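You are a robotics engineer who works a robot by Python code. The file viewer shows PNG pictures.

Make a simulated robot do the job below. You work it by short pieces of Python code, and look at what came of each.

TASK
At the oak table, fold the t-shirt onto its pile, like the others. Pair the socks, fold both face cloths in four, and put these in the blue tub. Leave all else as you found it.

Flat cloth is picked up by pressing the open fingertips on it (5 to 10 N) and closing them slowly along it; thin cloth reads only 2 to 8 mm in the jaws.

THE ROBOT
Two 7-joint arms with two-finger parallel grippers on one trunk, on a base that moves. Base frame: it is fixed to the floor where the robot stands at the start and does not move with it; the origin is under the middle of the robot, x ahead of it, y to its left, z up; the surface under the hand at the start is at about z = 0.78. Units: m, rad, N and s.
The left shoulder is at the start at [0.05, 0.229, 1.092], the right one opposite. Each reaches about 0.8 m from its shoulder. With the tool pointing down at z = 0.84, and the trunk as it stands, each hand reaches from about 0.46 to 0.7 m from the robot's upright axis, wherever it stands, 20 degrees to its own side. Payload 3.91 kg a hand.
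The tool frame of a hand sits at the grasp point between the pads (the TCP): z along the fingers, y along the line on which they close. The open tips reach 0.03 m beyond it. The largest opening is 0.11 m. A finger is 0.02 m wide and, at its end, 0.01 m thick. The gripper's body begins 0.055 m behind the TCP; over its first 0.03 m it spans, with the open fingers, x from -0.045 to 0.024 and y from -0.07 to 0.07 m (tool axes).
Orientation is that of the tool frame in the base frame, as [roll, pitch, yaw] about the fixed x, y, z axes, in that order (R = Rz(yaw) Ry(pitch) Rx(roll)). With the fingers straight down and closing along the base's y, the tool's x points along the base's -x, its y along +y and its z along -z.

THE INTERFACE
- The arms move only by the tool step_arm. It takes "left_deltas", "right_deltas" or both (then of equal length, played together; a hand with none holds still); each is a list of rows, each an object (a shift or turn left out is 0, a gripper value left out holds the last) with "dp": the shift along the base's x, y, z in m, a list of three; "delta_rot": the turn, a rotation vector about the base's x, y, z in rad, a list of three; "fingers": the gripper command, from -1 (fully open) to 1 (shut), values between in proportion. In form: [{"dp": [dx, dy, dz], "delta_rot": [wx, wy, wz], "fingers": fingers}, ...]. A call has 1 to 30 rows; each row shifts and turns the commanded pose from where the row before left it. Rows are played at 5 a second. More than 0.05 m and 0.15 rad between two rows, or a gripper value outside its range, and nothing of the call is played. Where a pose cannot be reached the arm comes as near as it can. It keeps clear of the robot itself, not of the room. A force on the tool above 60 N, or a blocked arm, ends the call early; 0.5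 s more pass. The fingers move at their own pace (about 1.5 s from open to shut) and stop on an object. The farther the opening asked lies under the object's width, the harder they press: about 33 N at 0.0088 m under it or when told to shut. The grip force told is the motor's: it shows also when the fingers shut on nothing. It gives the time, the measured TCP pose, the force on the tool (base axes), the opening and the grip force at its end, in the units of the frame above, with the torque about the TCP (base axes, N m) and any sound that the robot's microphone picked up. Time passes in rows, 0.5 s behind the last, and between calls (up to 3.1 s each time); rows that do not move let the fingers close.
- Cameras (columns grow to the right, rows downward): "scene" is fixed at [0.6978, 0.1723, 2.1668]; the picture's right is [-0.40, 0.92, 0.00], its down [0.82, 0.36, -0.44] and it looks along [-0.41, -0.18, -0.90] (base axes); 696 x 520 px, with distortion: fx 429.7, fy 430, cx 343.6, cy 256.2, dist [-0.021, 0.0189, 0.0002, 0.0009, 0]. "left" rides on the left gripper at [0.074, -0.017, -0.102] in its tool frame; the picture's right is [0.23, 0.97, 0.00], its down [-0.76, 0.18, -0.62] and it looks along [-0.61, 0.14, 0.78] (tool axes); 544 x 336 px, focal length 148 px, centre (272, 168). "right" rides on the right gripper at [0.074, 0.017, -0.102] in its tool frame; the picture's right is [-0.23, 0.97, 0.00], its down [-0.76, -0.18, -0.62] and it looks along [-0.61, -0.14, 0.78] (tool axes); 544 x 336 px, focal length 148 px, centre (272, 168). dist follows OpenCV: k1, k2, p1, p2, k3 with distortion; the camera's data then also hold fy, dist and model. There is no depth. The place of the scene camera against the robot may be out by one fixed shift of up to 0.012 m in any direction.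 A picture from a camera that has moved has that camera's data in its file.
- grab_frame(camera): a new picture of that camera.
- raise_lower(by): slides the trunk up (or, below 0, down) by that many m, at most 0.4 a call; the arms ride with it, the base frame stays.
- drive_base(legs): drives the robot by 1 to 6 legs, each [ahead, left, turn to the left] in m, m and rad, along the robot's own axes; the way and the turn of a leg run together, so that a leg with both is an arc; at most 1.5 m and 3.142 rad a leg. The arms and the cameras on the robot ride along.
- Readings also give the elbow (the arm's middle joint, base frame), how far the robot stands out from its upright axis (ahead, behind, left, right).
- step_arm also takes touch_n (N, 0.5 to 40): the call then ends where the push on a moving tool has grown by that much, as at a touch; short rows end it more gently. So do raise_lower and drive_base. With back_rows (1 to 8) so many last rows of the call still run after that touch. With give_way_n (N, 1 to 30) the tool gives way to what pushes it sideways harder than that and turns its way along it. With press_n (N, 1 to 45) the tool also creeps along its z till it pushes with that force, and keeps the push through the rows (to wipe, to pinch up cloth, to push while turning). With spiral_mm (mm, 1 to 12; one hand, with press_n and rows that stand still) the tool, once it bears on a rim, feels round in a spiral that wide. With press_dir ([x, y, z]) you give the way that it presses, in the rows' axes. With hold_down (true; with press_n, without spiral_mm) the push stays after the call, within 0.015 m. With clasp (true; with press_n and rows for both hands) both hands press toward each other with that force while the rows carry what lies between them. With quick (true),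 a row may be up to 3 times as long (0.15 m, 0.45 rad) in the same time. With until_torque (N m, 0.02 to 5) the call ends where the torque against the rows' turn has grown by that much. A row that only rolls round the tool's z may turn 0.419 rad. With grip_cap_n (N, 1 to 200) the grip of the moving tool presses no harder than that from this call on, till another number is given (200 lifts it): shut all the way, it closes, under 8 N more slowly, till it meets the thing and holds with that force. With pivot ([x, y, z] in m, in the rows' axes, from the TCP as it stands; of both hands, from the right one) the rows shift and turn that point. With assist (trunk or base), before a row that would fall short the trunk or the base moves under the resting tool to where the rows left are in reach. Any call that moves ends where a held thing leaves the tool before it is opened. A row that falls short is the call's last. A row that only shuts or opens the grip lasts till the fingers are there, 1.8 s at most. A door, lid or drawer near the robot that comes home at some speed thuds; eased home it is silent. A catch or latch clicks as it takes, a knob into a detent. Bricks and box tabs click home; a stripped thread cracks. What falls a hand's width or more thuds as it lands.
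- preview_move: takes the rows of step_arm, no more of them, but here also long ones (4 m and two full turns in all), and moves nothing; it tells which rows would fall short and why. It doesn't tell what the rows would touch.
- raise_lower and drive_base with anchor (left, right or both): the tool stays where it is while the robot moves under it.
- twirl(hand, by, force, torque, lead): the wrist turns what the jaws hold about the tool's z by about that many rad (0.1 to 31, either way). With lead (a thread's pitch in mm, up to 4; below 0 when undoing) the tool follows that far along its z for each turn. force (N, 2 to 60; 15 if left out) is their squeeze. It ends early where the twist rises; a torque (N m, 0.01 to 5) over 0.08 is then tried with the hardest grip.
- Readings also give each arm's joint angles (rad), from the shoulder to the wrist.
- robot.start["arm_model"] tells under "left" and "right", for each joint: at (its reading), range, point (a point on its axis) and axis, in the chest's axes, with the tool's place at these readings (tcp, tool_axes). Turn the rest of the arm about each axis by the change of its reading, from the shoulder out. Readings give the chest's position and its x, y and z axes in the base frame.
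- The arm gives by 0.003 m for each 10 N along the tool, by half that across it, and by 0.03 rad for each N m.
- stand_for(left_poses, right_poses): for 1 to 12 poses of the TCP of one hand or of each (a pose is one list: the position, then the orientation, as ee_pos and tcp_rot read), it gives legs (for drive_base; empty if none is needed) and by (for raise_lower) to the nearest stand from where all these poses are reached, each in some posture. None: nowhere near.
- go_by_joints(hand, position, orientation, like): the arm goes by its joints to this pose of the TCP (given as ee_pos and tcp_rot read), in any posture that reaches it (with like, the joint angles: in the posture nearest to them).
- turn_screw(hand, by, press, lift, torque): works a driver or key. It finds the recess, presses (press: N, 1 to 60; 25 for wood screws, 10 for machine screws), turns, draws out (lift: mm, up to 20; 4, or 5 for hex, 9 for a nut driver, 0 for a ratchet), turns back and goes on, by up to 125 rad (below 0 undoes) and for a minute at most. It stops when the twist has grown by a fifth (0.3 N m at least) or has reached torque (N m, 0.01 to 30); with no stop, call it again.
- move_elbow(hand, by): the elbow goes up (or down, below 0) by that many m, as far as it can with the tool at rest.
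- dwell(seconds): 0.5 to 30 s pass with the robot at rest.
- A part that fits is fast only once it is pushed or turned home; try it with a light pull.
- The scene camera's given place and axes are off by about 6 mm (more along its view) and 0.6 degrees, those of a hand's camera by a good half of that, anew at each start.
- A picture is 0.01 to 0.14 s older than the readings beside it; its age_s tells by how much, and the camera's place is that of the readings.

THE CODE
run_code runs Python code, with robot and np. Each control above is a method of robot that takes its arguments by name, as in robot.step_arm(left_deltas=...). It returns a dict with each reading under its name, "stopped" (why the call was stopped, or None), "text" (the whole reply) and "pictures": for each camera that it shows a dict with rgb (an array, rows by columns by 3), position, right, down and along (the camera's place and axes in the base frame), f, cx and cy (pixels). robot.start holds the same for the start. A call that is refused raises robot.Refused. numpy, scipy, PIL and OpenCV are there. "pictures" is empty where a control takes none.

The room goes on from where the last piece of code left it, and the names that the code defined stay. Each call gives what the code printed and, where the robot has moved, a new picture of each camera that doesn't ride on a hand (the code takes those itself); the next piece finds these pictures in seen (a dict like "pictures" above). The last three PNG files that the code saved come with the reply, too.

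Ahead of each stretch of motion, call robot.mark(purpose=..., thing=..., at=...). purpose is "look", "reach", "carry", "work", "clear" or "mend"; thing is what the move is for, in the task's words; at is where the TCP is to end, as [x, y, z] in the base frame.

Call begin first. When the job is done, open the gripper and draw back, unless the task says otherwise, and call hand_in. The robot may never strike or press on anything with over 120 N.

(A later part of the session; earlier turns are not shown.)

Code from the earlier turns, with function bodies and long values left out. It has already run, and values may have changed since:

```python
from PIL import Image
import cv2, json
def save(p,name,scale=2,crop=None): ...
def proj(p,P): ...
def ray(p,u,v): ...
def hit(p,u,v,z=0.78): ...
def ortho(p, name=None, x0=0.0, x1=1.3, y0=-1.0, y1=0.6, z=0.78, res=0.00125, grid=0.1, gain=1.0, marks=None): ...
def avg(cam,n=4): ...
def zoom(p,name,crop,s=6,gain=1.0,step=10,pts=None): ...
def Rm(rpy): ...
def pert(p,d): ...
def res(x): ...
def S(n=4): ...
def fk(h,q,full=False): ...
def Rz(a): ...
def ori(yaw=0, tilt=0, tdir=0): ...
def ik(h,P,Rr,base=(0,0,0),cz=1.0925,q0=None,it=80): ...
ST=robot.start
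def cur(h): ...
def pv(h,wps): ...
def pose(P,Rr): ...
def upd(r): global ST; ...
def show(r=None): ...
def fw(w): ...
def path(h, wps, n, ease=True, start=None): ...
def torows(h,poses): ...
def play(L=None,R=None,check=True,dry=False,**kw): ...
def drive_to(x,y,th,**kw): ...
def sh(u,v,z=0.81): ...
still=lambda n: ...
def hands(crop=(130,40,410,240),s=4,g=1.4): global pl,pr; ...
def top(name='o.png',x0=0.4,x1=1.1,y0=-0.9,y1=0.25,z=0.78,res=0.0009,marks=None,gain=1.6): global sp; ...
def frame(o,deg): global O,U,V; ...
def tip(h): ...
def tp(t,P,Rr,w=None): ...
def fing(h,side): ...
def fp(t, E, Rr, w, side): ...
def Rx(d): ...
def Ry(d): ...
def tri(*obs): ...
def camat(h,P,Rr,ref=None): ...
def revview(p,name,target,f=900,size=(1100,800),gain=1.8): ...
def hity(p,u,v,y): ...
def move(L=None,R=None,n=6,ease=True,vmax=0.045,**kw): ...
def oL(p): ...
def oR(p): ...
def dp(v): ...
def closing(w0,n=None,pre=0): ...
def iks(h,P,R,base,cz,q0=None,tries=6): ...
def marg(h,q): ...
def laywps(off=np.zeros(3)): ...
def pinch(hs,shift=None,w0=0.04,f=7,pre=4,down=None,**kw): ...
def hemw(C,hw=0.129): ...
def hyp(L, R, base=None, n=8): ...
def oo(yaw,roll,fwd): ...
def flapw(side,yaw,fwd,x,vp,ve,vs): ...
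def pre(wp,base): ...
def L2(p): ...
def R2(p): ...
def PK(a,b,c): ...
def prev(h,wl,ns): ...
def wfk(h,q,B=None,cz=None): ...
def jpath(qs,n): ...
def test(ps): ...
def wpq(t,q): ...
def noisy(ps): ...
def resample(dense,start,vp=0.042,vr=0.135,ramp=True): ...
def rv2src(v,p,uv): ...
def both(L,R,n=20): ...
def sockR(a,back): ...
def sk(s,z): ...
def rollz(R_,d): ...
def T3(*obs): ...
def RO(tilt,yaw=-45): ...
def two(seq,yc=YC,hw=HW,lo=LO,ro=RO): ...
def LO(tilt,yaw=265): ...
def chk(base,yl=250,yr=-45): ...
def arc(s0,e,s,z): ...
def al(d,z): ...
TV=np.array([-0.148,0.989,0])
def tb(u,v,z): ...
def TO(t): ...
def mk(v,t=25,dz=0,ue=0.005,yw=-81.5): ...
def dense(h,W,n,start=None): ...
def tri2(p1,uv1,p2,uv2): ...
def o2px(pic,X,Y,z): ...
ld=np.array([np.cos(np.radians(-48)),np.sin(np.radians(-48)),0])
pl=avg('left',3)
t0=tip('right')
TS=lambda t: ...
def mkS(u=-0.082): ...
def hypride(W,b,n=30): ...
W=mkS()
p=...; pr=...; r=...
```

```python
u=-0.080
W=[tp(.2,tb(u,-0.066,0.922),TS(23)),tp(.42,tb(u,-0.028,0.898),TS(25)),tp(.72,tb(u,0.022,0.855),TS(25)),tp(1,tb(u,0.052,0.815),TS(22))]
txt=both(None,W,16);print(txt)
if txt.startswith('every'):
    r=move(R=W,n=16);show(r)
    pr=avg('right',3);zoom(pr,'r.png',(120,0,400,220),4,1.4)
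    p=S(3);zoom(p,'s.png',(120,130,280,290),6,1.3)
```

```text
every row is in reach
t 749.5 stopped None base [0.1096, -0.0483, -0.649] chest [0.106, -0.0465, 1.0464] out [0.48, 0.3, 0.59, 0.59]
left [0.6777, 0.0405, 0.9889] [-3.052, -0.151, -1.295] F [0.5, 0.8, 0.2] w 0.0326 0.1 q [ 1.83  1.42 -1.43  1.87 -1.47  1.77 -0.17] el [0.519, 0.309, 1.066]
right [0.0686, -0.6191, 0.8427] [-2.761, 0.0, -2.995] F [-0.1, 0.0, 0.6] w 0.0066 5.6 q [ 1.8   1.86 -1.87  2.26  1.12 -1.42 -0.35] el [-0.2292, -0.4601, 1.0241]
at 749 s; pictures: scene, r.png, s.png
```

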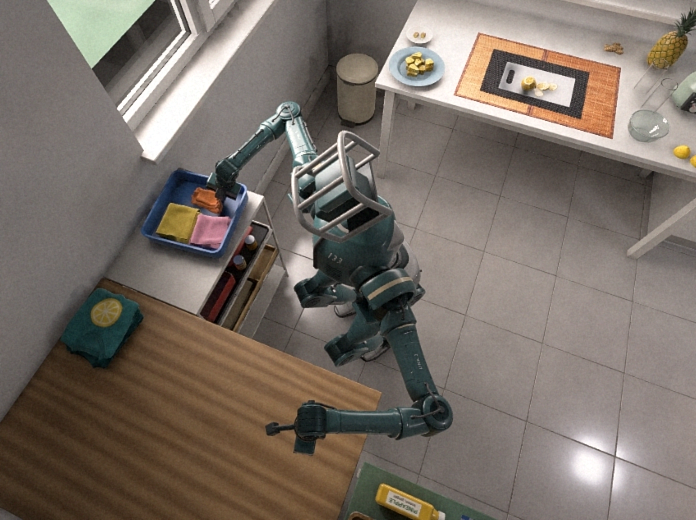

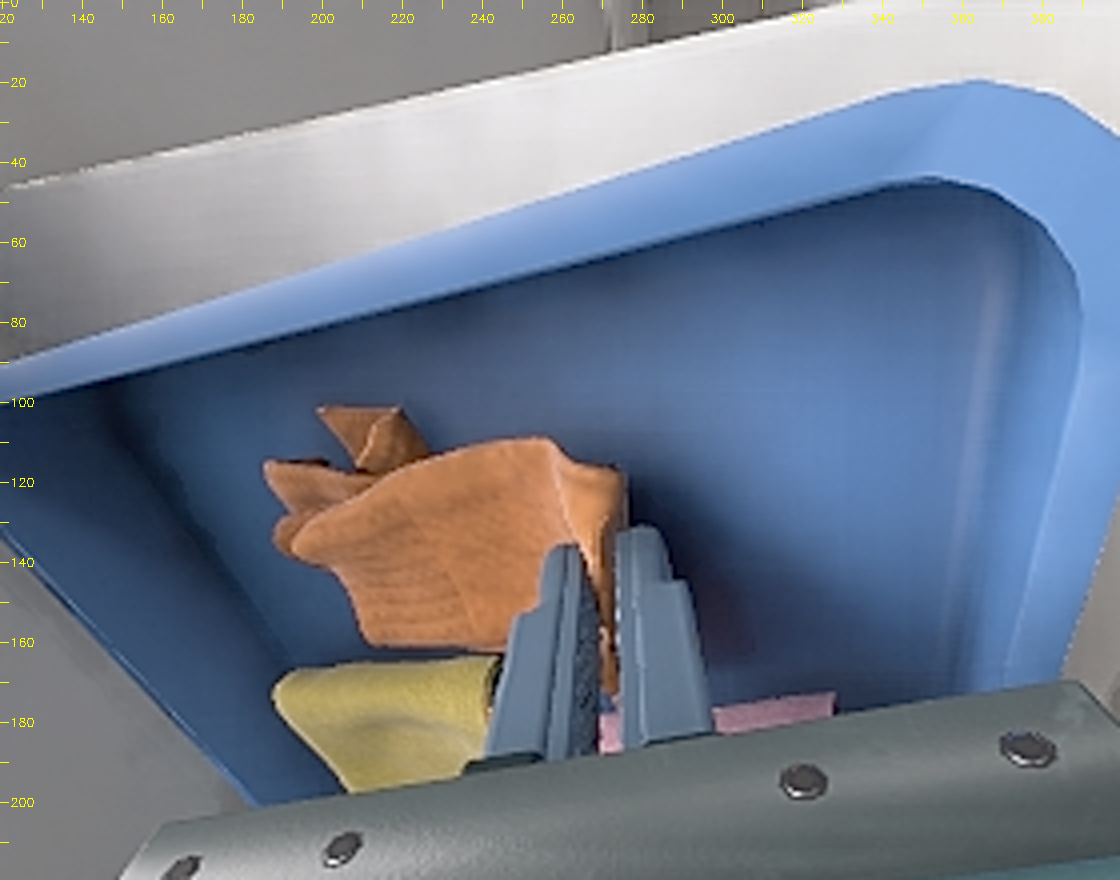

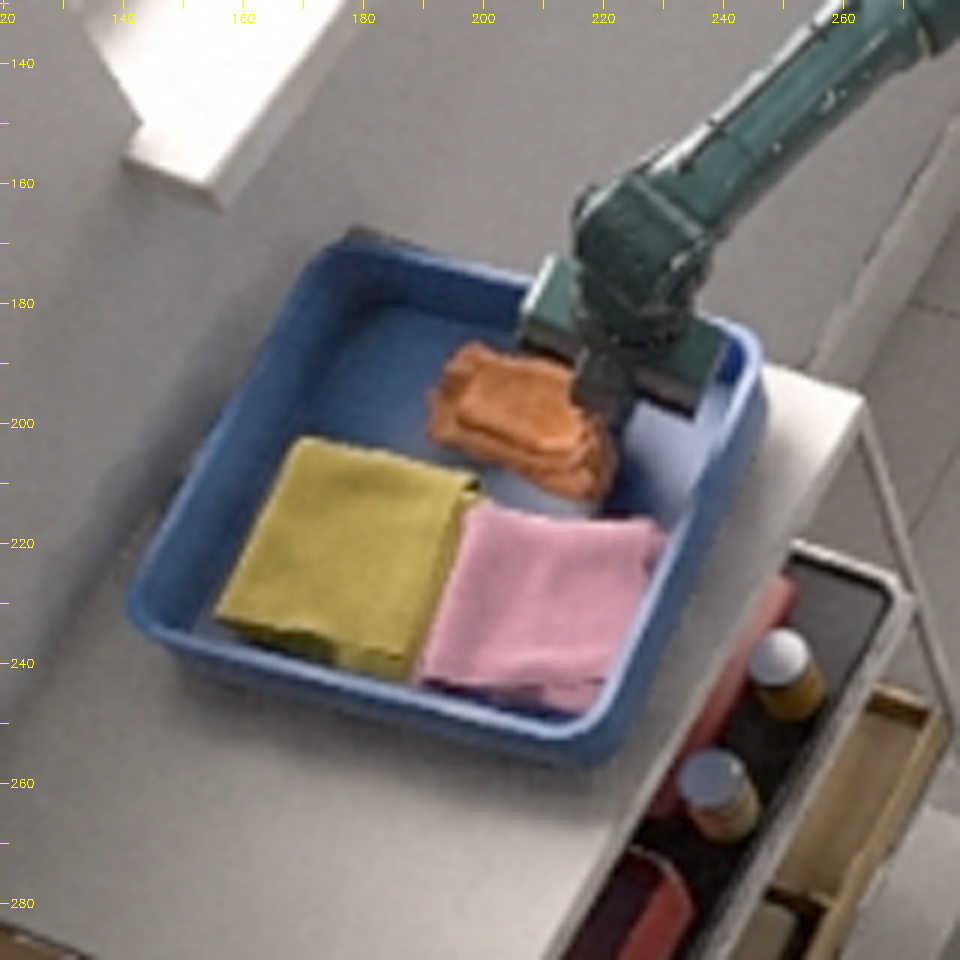

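```python
fi=fing('right',-TV);print(fi)
f1=np.array([fi[0],fi[1],0.805])+TV*0.003
W=[fp(.13,f1,TS(20),0.0,-TV),fp(.48,f1+[0,0,0.005],TS(9),0.046,-TV),fp(.66,f1+TV*0.008+[0,0,0.042],TS(6),0.05,-TV),tp(1,tb(-0.03,0.03,0.95),TS(4),0.055)]
txt=both(None,W,18);print(txt)
if txt.startswith('every'):
    robot.mark(purpose='clear',thing='socks',at=[float(a) for a in W[-1][1]])
    r=move(R=W,n=18);show(r)
    pr=avg('right',4);zoom(pr,'r.png',(150,0,400,220),5,1.4)
    ortho(pr,'o2.png',x0=-0.02,x1=0.33,y0=-0.86,y1=-0.48,z=0.80,res=0.0004,grid=0.05,gain=1.2)
    p=S(4);zoom(p,'s.png',(120,130,280,290),6,1.3)
```

```text
[ 0.07067534 -0.6331556   0.81607251]
every row is in reach
t 753.4 stopped None base [0.1096, -0.0483, -0.649] chest [0.106, -0.0467, 1.0469] out [0.48, 0.3, 0.59, 0.59]
left [0.6779, 0.0406, 0.9888] [-3.052, -0.151, -1.295] F [0.6, 1.0, 0.1] w 0.0326 0.1 q [ 1.83  1.42 -1.44  1.87 -1.48  1.77 -0.17] el [0.518, 0.309, 1.0669]
right [0.1224, -0.6424, 0.9806] [-3.067, 0.0, -2.993] F [0.0, 0.0, 0.2] w 0.0551 0.0 q [ 1.97  1.48 -1.59  1.82  1.63 -1.89 -0.46] el [-0.1441, -0.5298, 1.0651]
at 753 s; pictures: scene, r.png, o2.png, s.png
```

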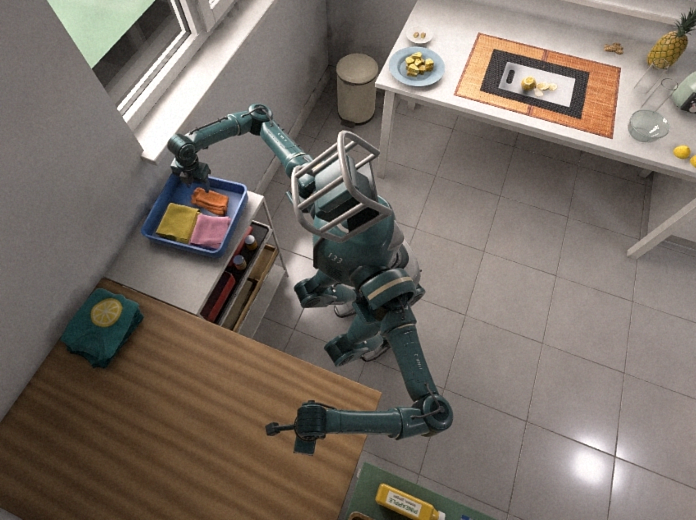

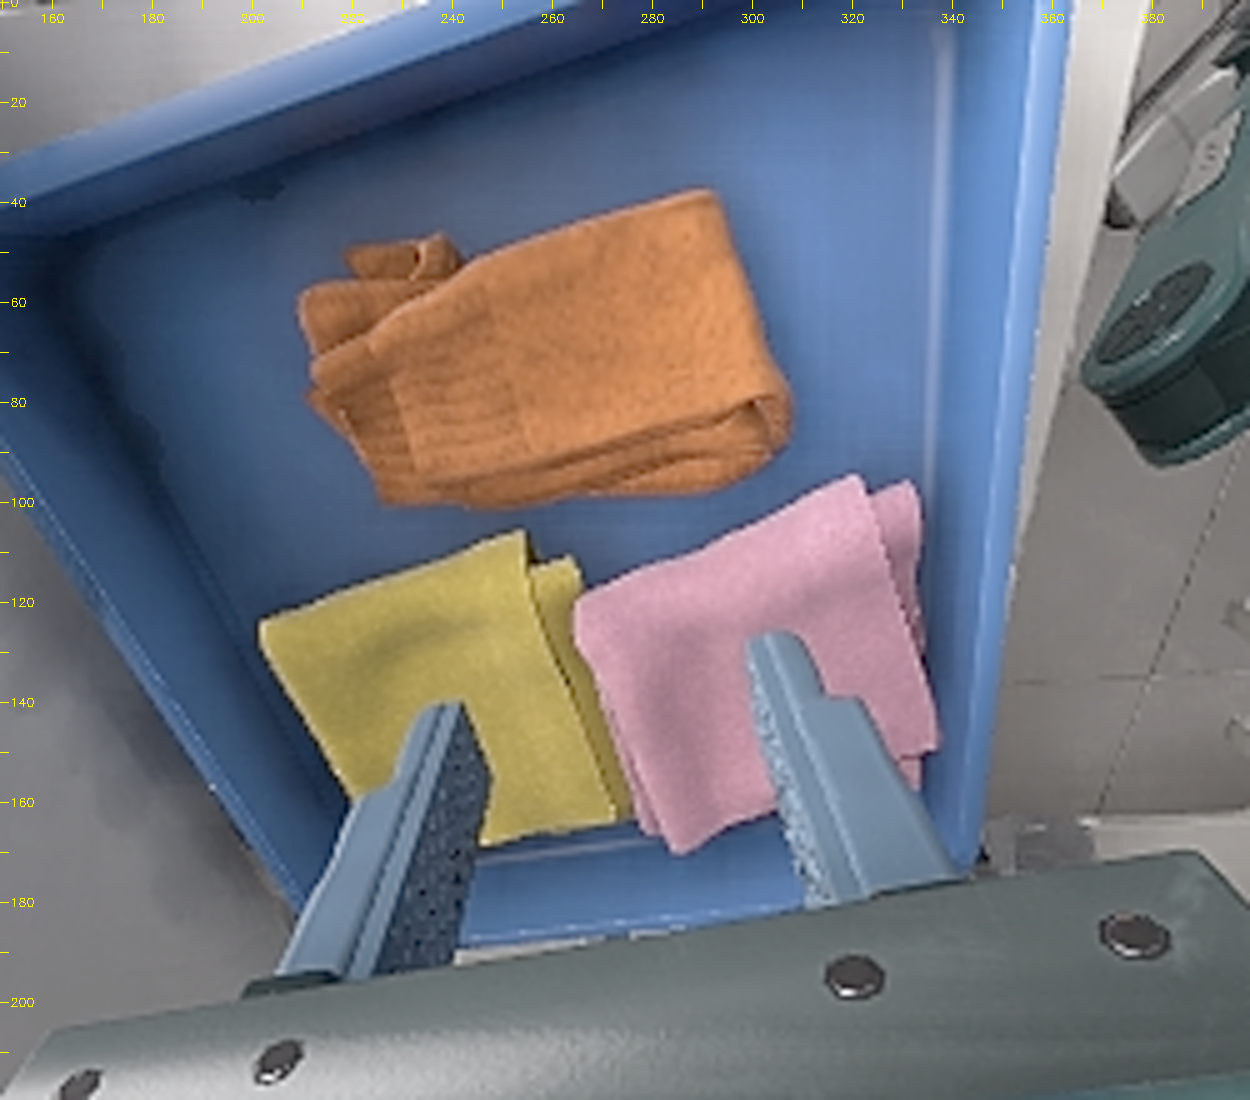

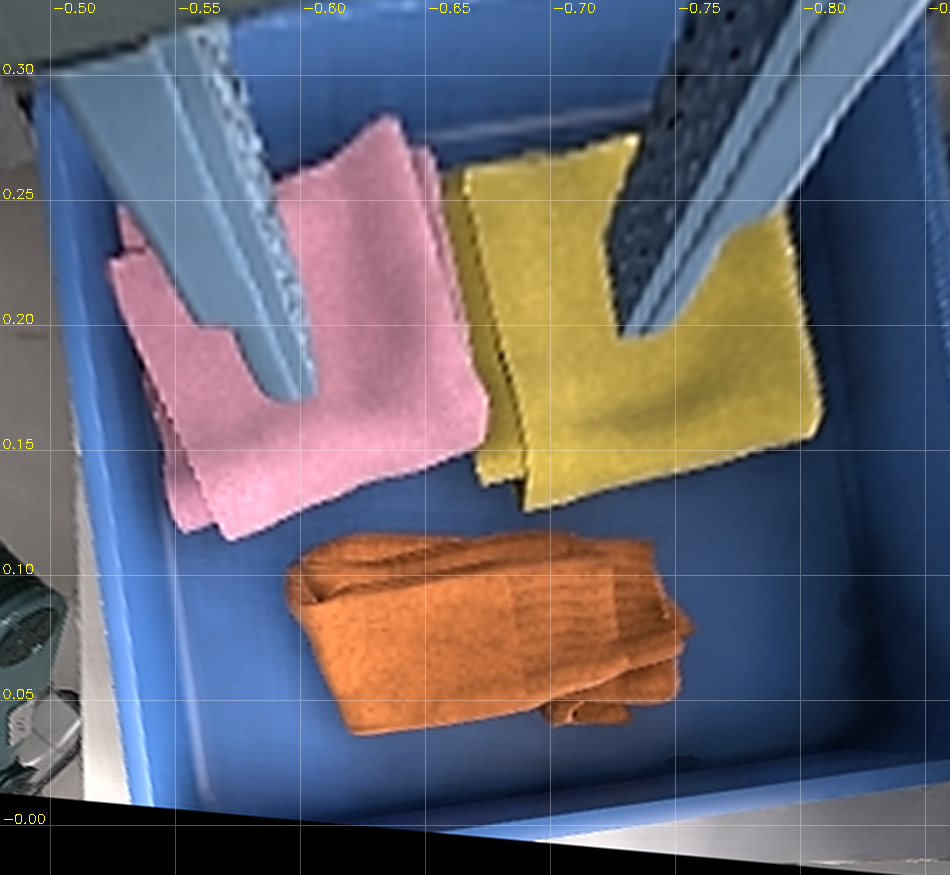

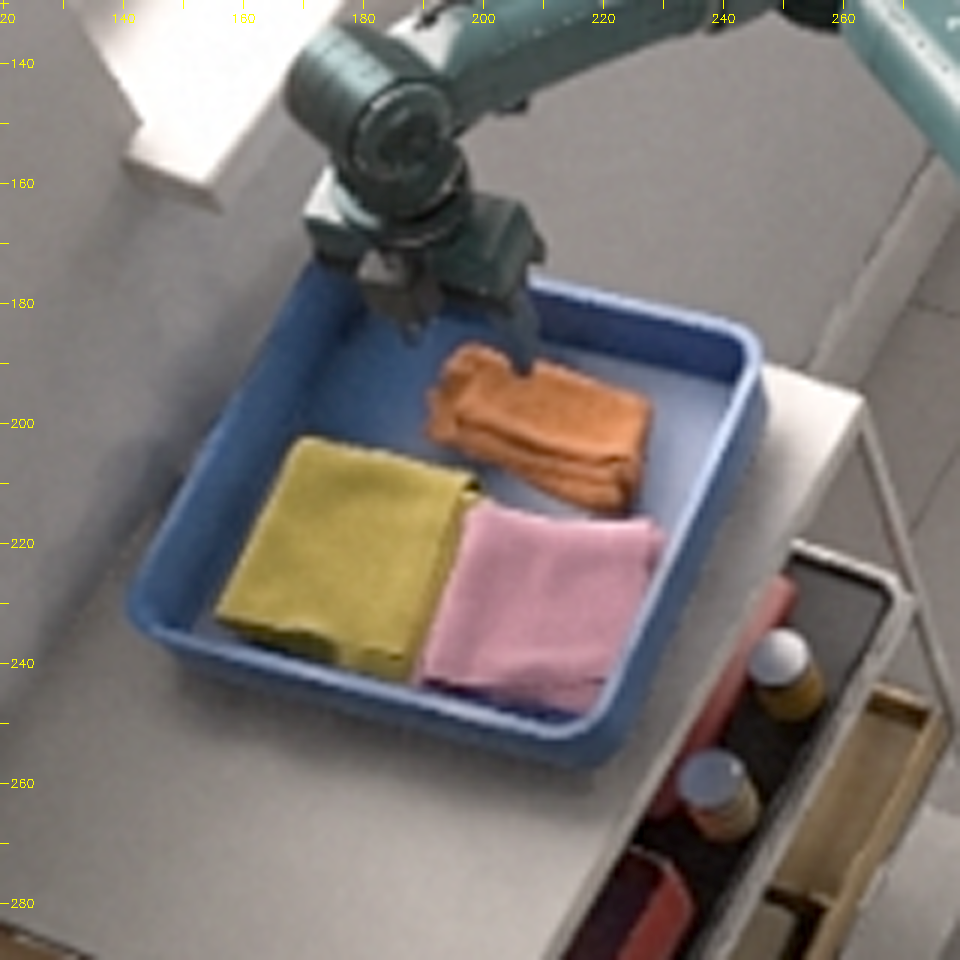

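```python
W=[tp(1,(0.36,-0.46,1.0),ori(0,0,0),0.085)]
txt=both(None,W,12);print(txt)
if txt.startswith('every'):
    robot.mark(purpose='clear',thing='socks',at=[float(a) for a in W[-1][1]])
    r=move(R=W,n=11);show(r)
p=avg('scene',5);p0=robot.start['pictures']['scene']
a=np.asarray(p0['rgb']);b=np.asarray(p['rgb'])
Image.fromarray(cv2.resize(np.hstack([a,b]),None,fx=1.4,fy=1.4,interpolation=cv2.INTER_CUBIC)).save('cmp.png')
def cr(im): return np.clip(255*(cv2.resize(im[150:390,40:300],None,fx=3.5,fy=3.5,interpolation=cv2.INTER_CUBIC)/255.)**(1/1.3),0,255).astype(np.uint8)
Image.fromarray(np.hstack([cr(a),cr(b)])).save('cmp2.png')
pr=avg('right',3);Image.fromarray(cv2.resize(pr['rgb'],None,fx=2.2,fy=2.2,interpolation=cv2.INTER_CUBIC)).save('r.png')
```

```text
every row is in reach
t 756.0 stopped None base [0.1096, -0.0483, -0.649] chest [0.1058, -0.0468, 1.0474] out [0.5, 0.3, 0.59, 0.47]
left [0.6776, 0.0405, 0.9889] [-3.052, -0.151, -1.295] F [0.5, 1.0, 0.2] w 0.0326 0.1 q [ 1.83  1.42 -1.44  1.87 -1.48  1.77 -0.17] el [0.518, 0.309, 1.0669]
right [0.3606, -0.4602, 1.0299] [-3.14, 0.0, 3.14] F [-0.2, 0.0, 0.5] w 0.085 0.1 q [ 2.    0.69 -1.6   1.66  1.92 -1.78  0.35] el [0.08, -0.5429, 1.1502]
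at 756 s; pictures: scene, cmp.png, cmp2.png, r.png
```

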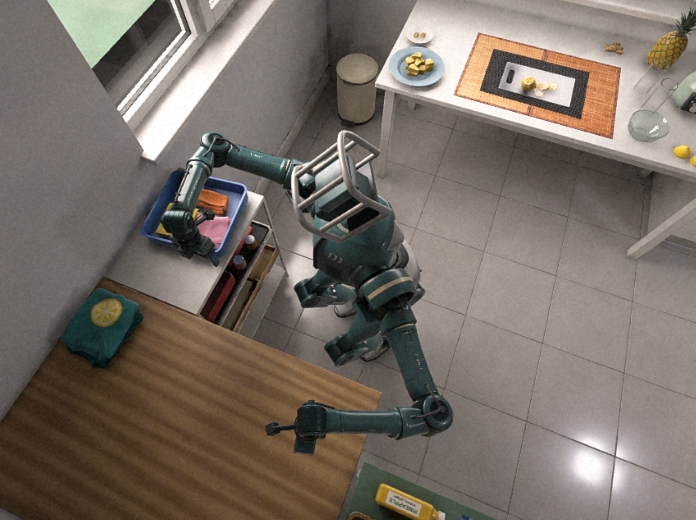

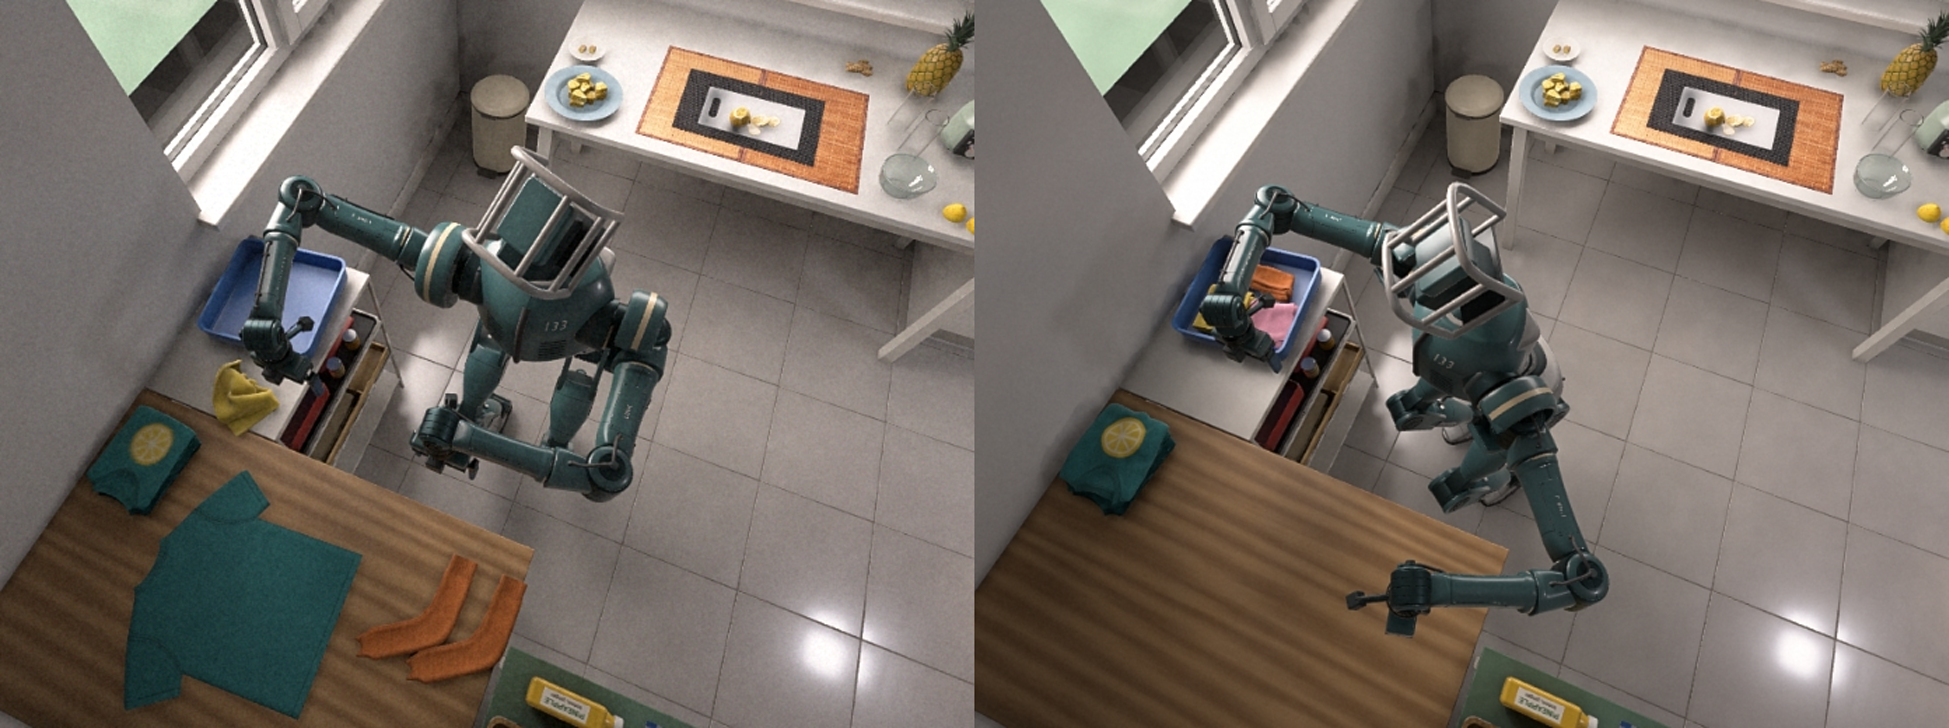

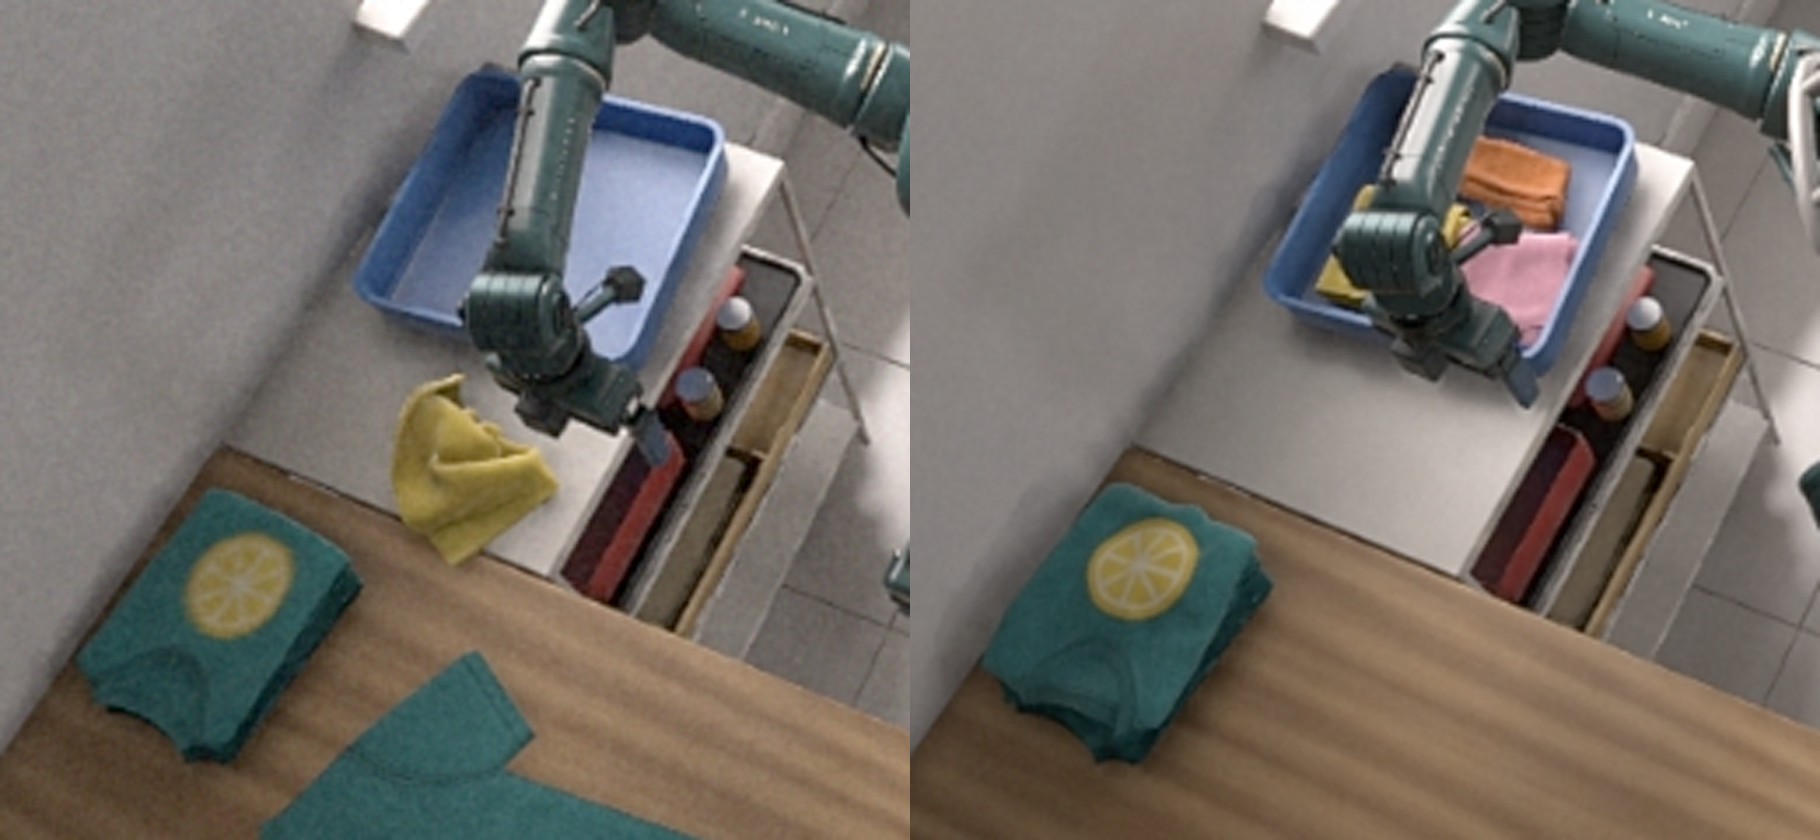

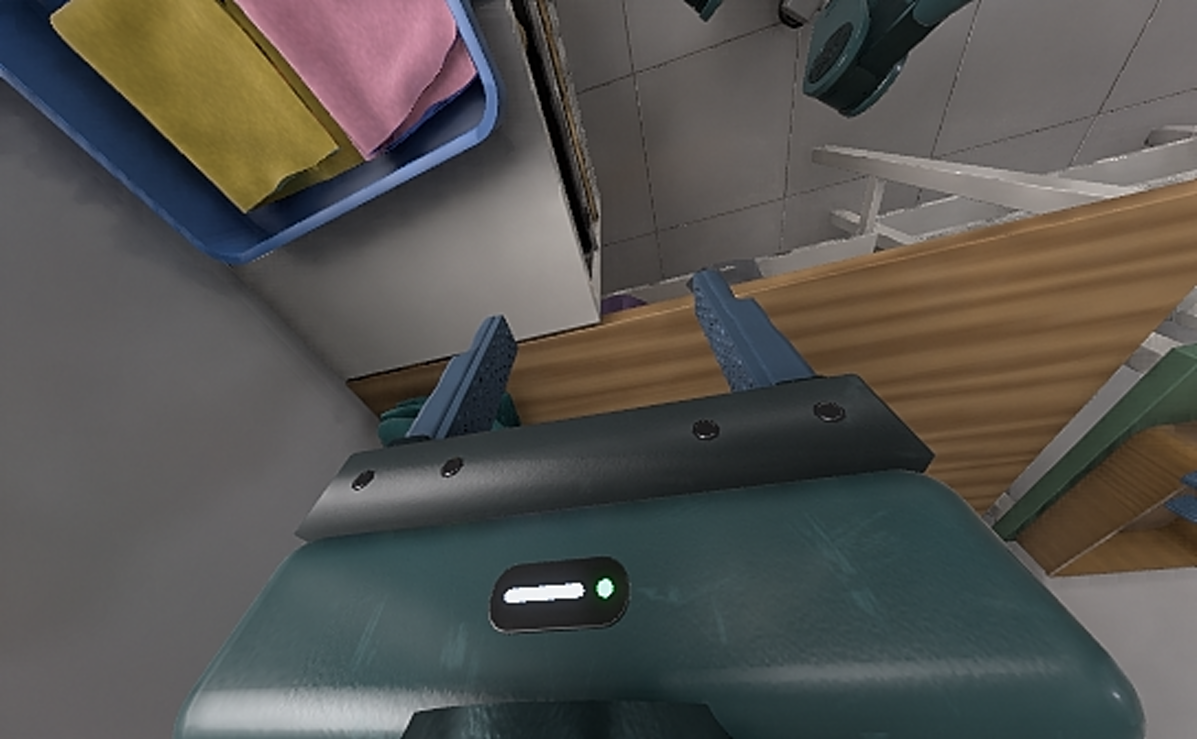

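```python
pl=avg('left',3)
Image.fromarray(cv2.resize(pl['rgb'],None,fx=2.2,fy=2.2,interpolation=cv2.INTER_CUBIC)).save('l.png')
sp=robot.start['pictures'];print(sp.keys())
if 'left' in sp:
    Image.fromarray(cv2.resize(np.hstack([sp['left']['rgb'],sp['right']['rgb']]),None,fx=1.7,fy=1.7,interpolation=cv2.INTER_CUBIC)).save('st.png')
ortho(p,'o1.png',x0=0.3,x1=1.6,y0=-1.0,y1=0.4,z=0.78,res=0.0015)
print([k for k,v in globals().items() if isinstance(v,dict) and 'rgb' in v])
import glob,os;print(sorted(glob.glob('*.png'),key=os.path.getmtime))
```

```text
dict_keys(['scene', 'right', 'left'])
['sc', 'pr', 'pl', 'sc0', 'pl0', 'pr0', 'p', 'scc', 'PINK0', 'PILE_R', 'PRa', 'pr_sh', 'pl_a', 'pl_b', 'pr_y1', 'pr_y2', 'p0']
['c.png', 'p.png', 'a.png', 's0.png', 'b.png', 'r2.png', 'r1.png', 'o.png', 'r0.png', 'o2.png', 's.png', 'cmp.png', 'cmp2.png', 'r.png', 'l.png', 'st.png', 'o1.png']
at 756 s; pictures: l.png, st.png, o1.png
```

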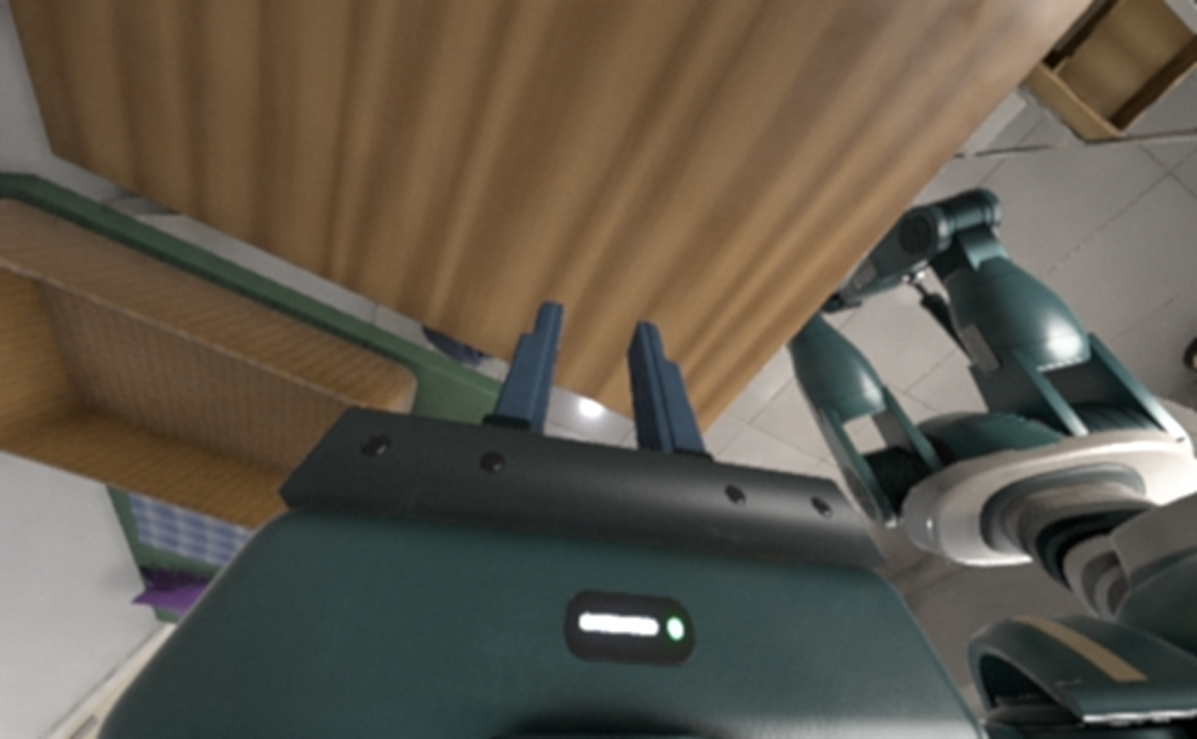

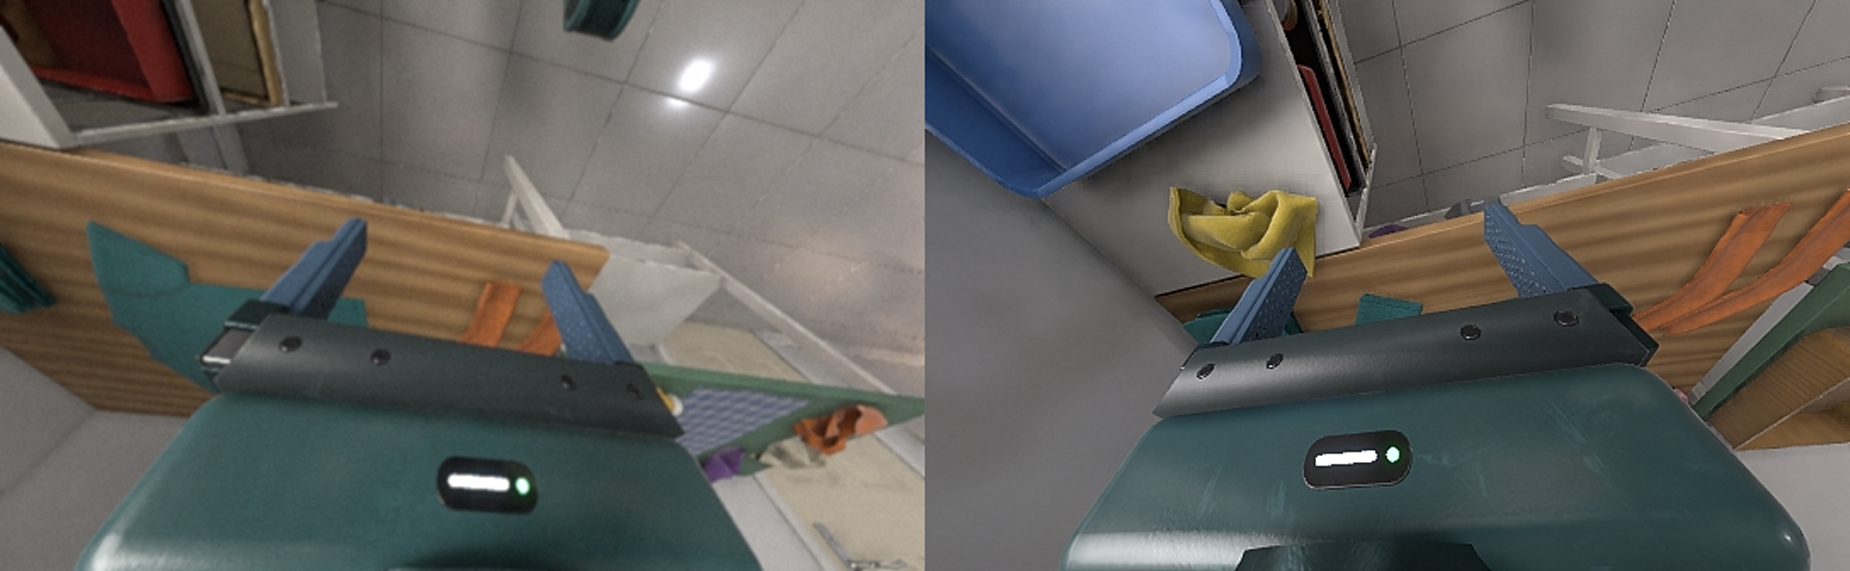

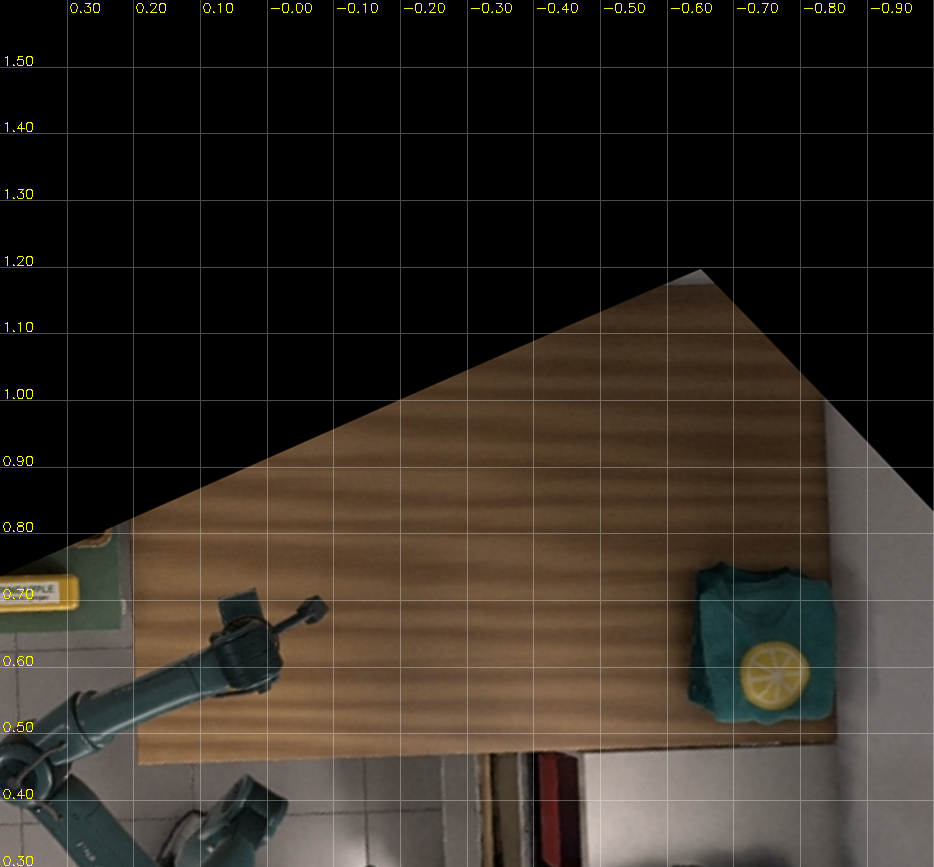

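```python
robot.mark(purpose='clear',thing='socks',at=[float(a) for a in cur('left')[0]])
r=upd(robot.step_arm(left_deltas=[{'dp':[0,0,0],'fingers':fw(0.085)}]));show(r)
```

```text
t 756.9 stopped None base [0.1096, -0.0483, -0.649] chest [0.1059, -0.0467, 1.0474] out [0.5, 0.3, 0.59, 0.47]
left [0.6777, 0.0405, 0.9889] [-3.052, -0.151, -1.295] F [0.5, 1.0, 0.1] w 0.0848 0.0 q [ 1.83  1.42 -1.44  1.88 -1.48  1.77 -0.17] el [0.518, 0.309, 1.0669]
right [0.3604, -0.4599, 1.0294] [-3.14, 0.0, -3.141] F [-0.4, -0.2, 0.3] w 0.085 0.1 q [ 1.99  0.69 -1.6   1.66  1.92 -1.78  0.35] el [0.08, -0.5429, 1.1502]
at 757 s; pictures: scene
```

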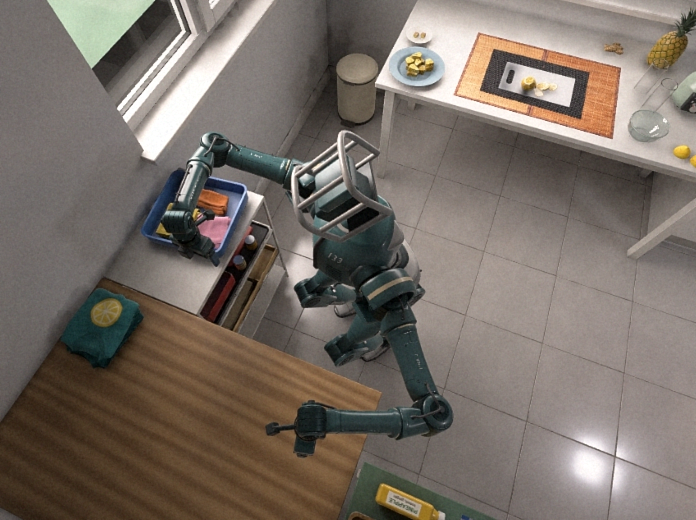

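Request:
hand_in()

```text
Handed in.
```

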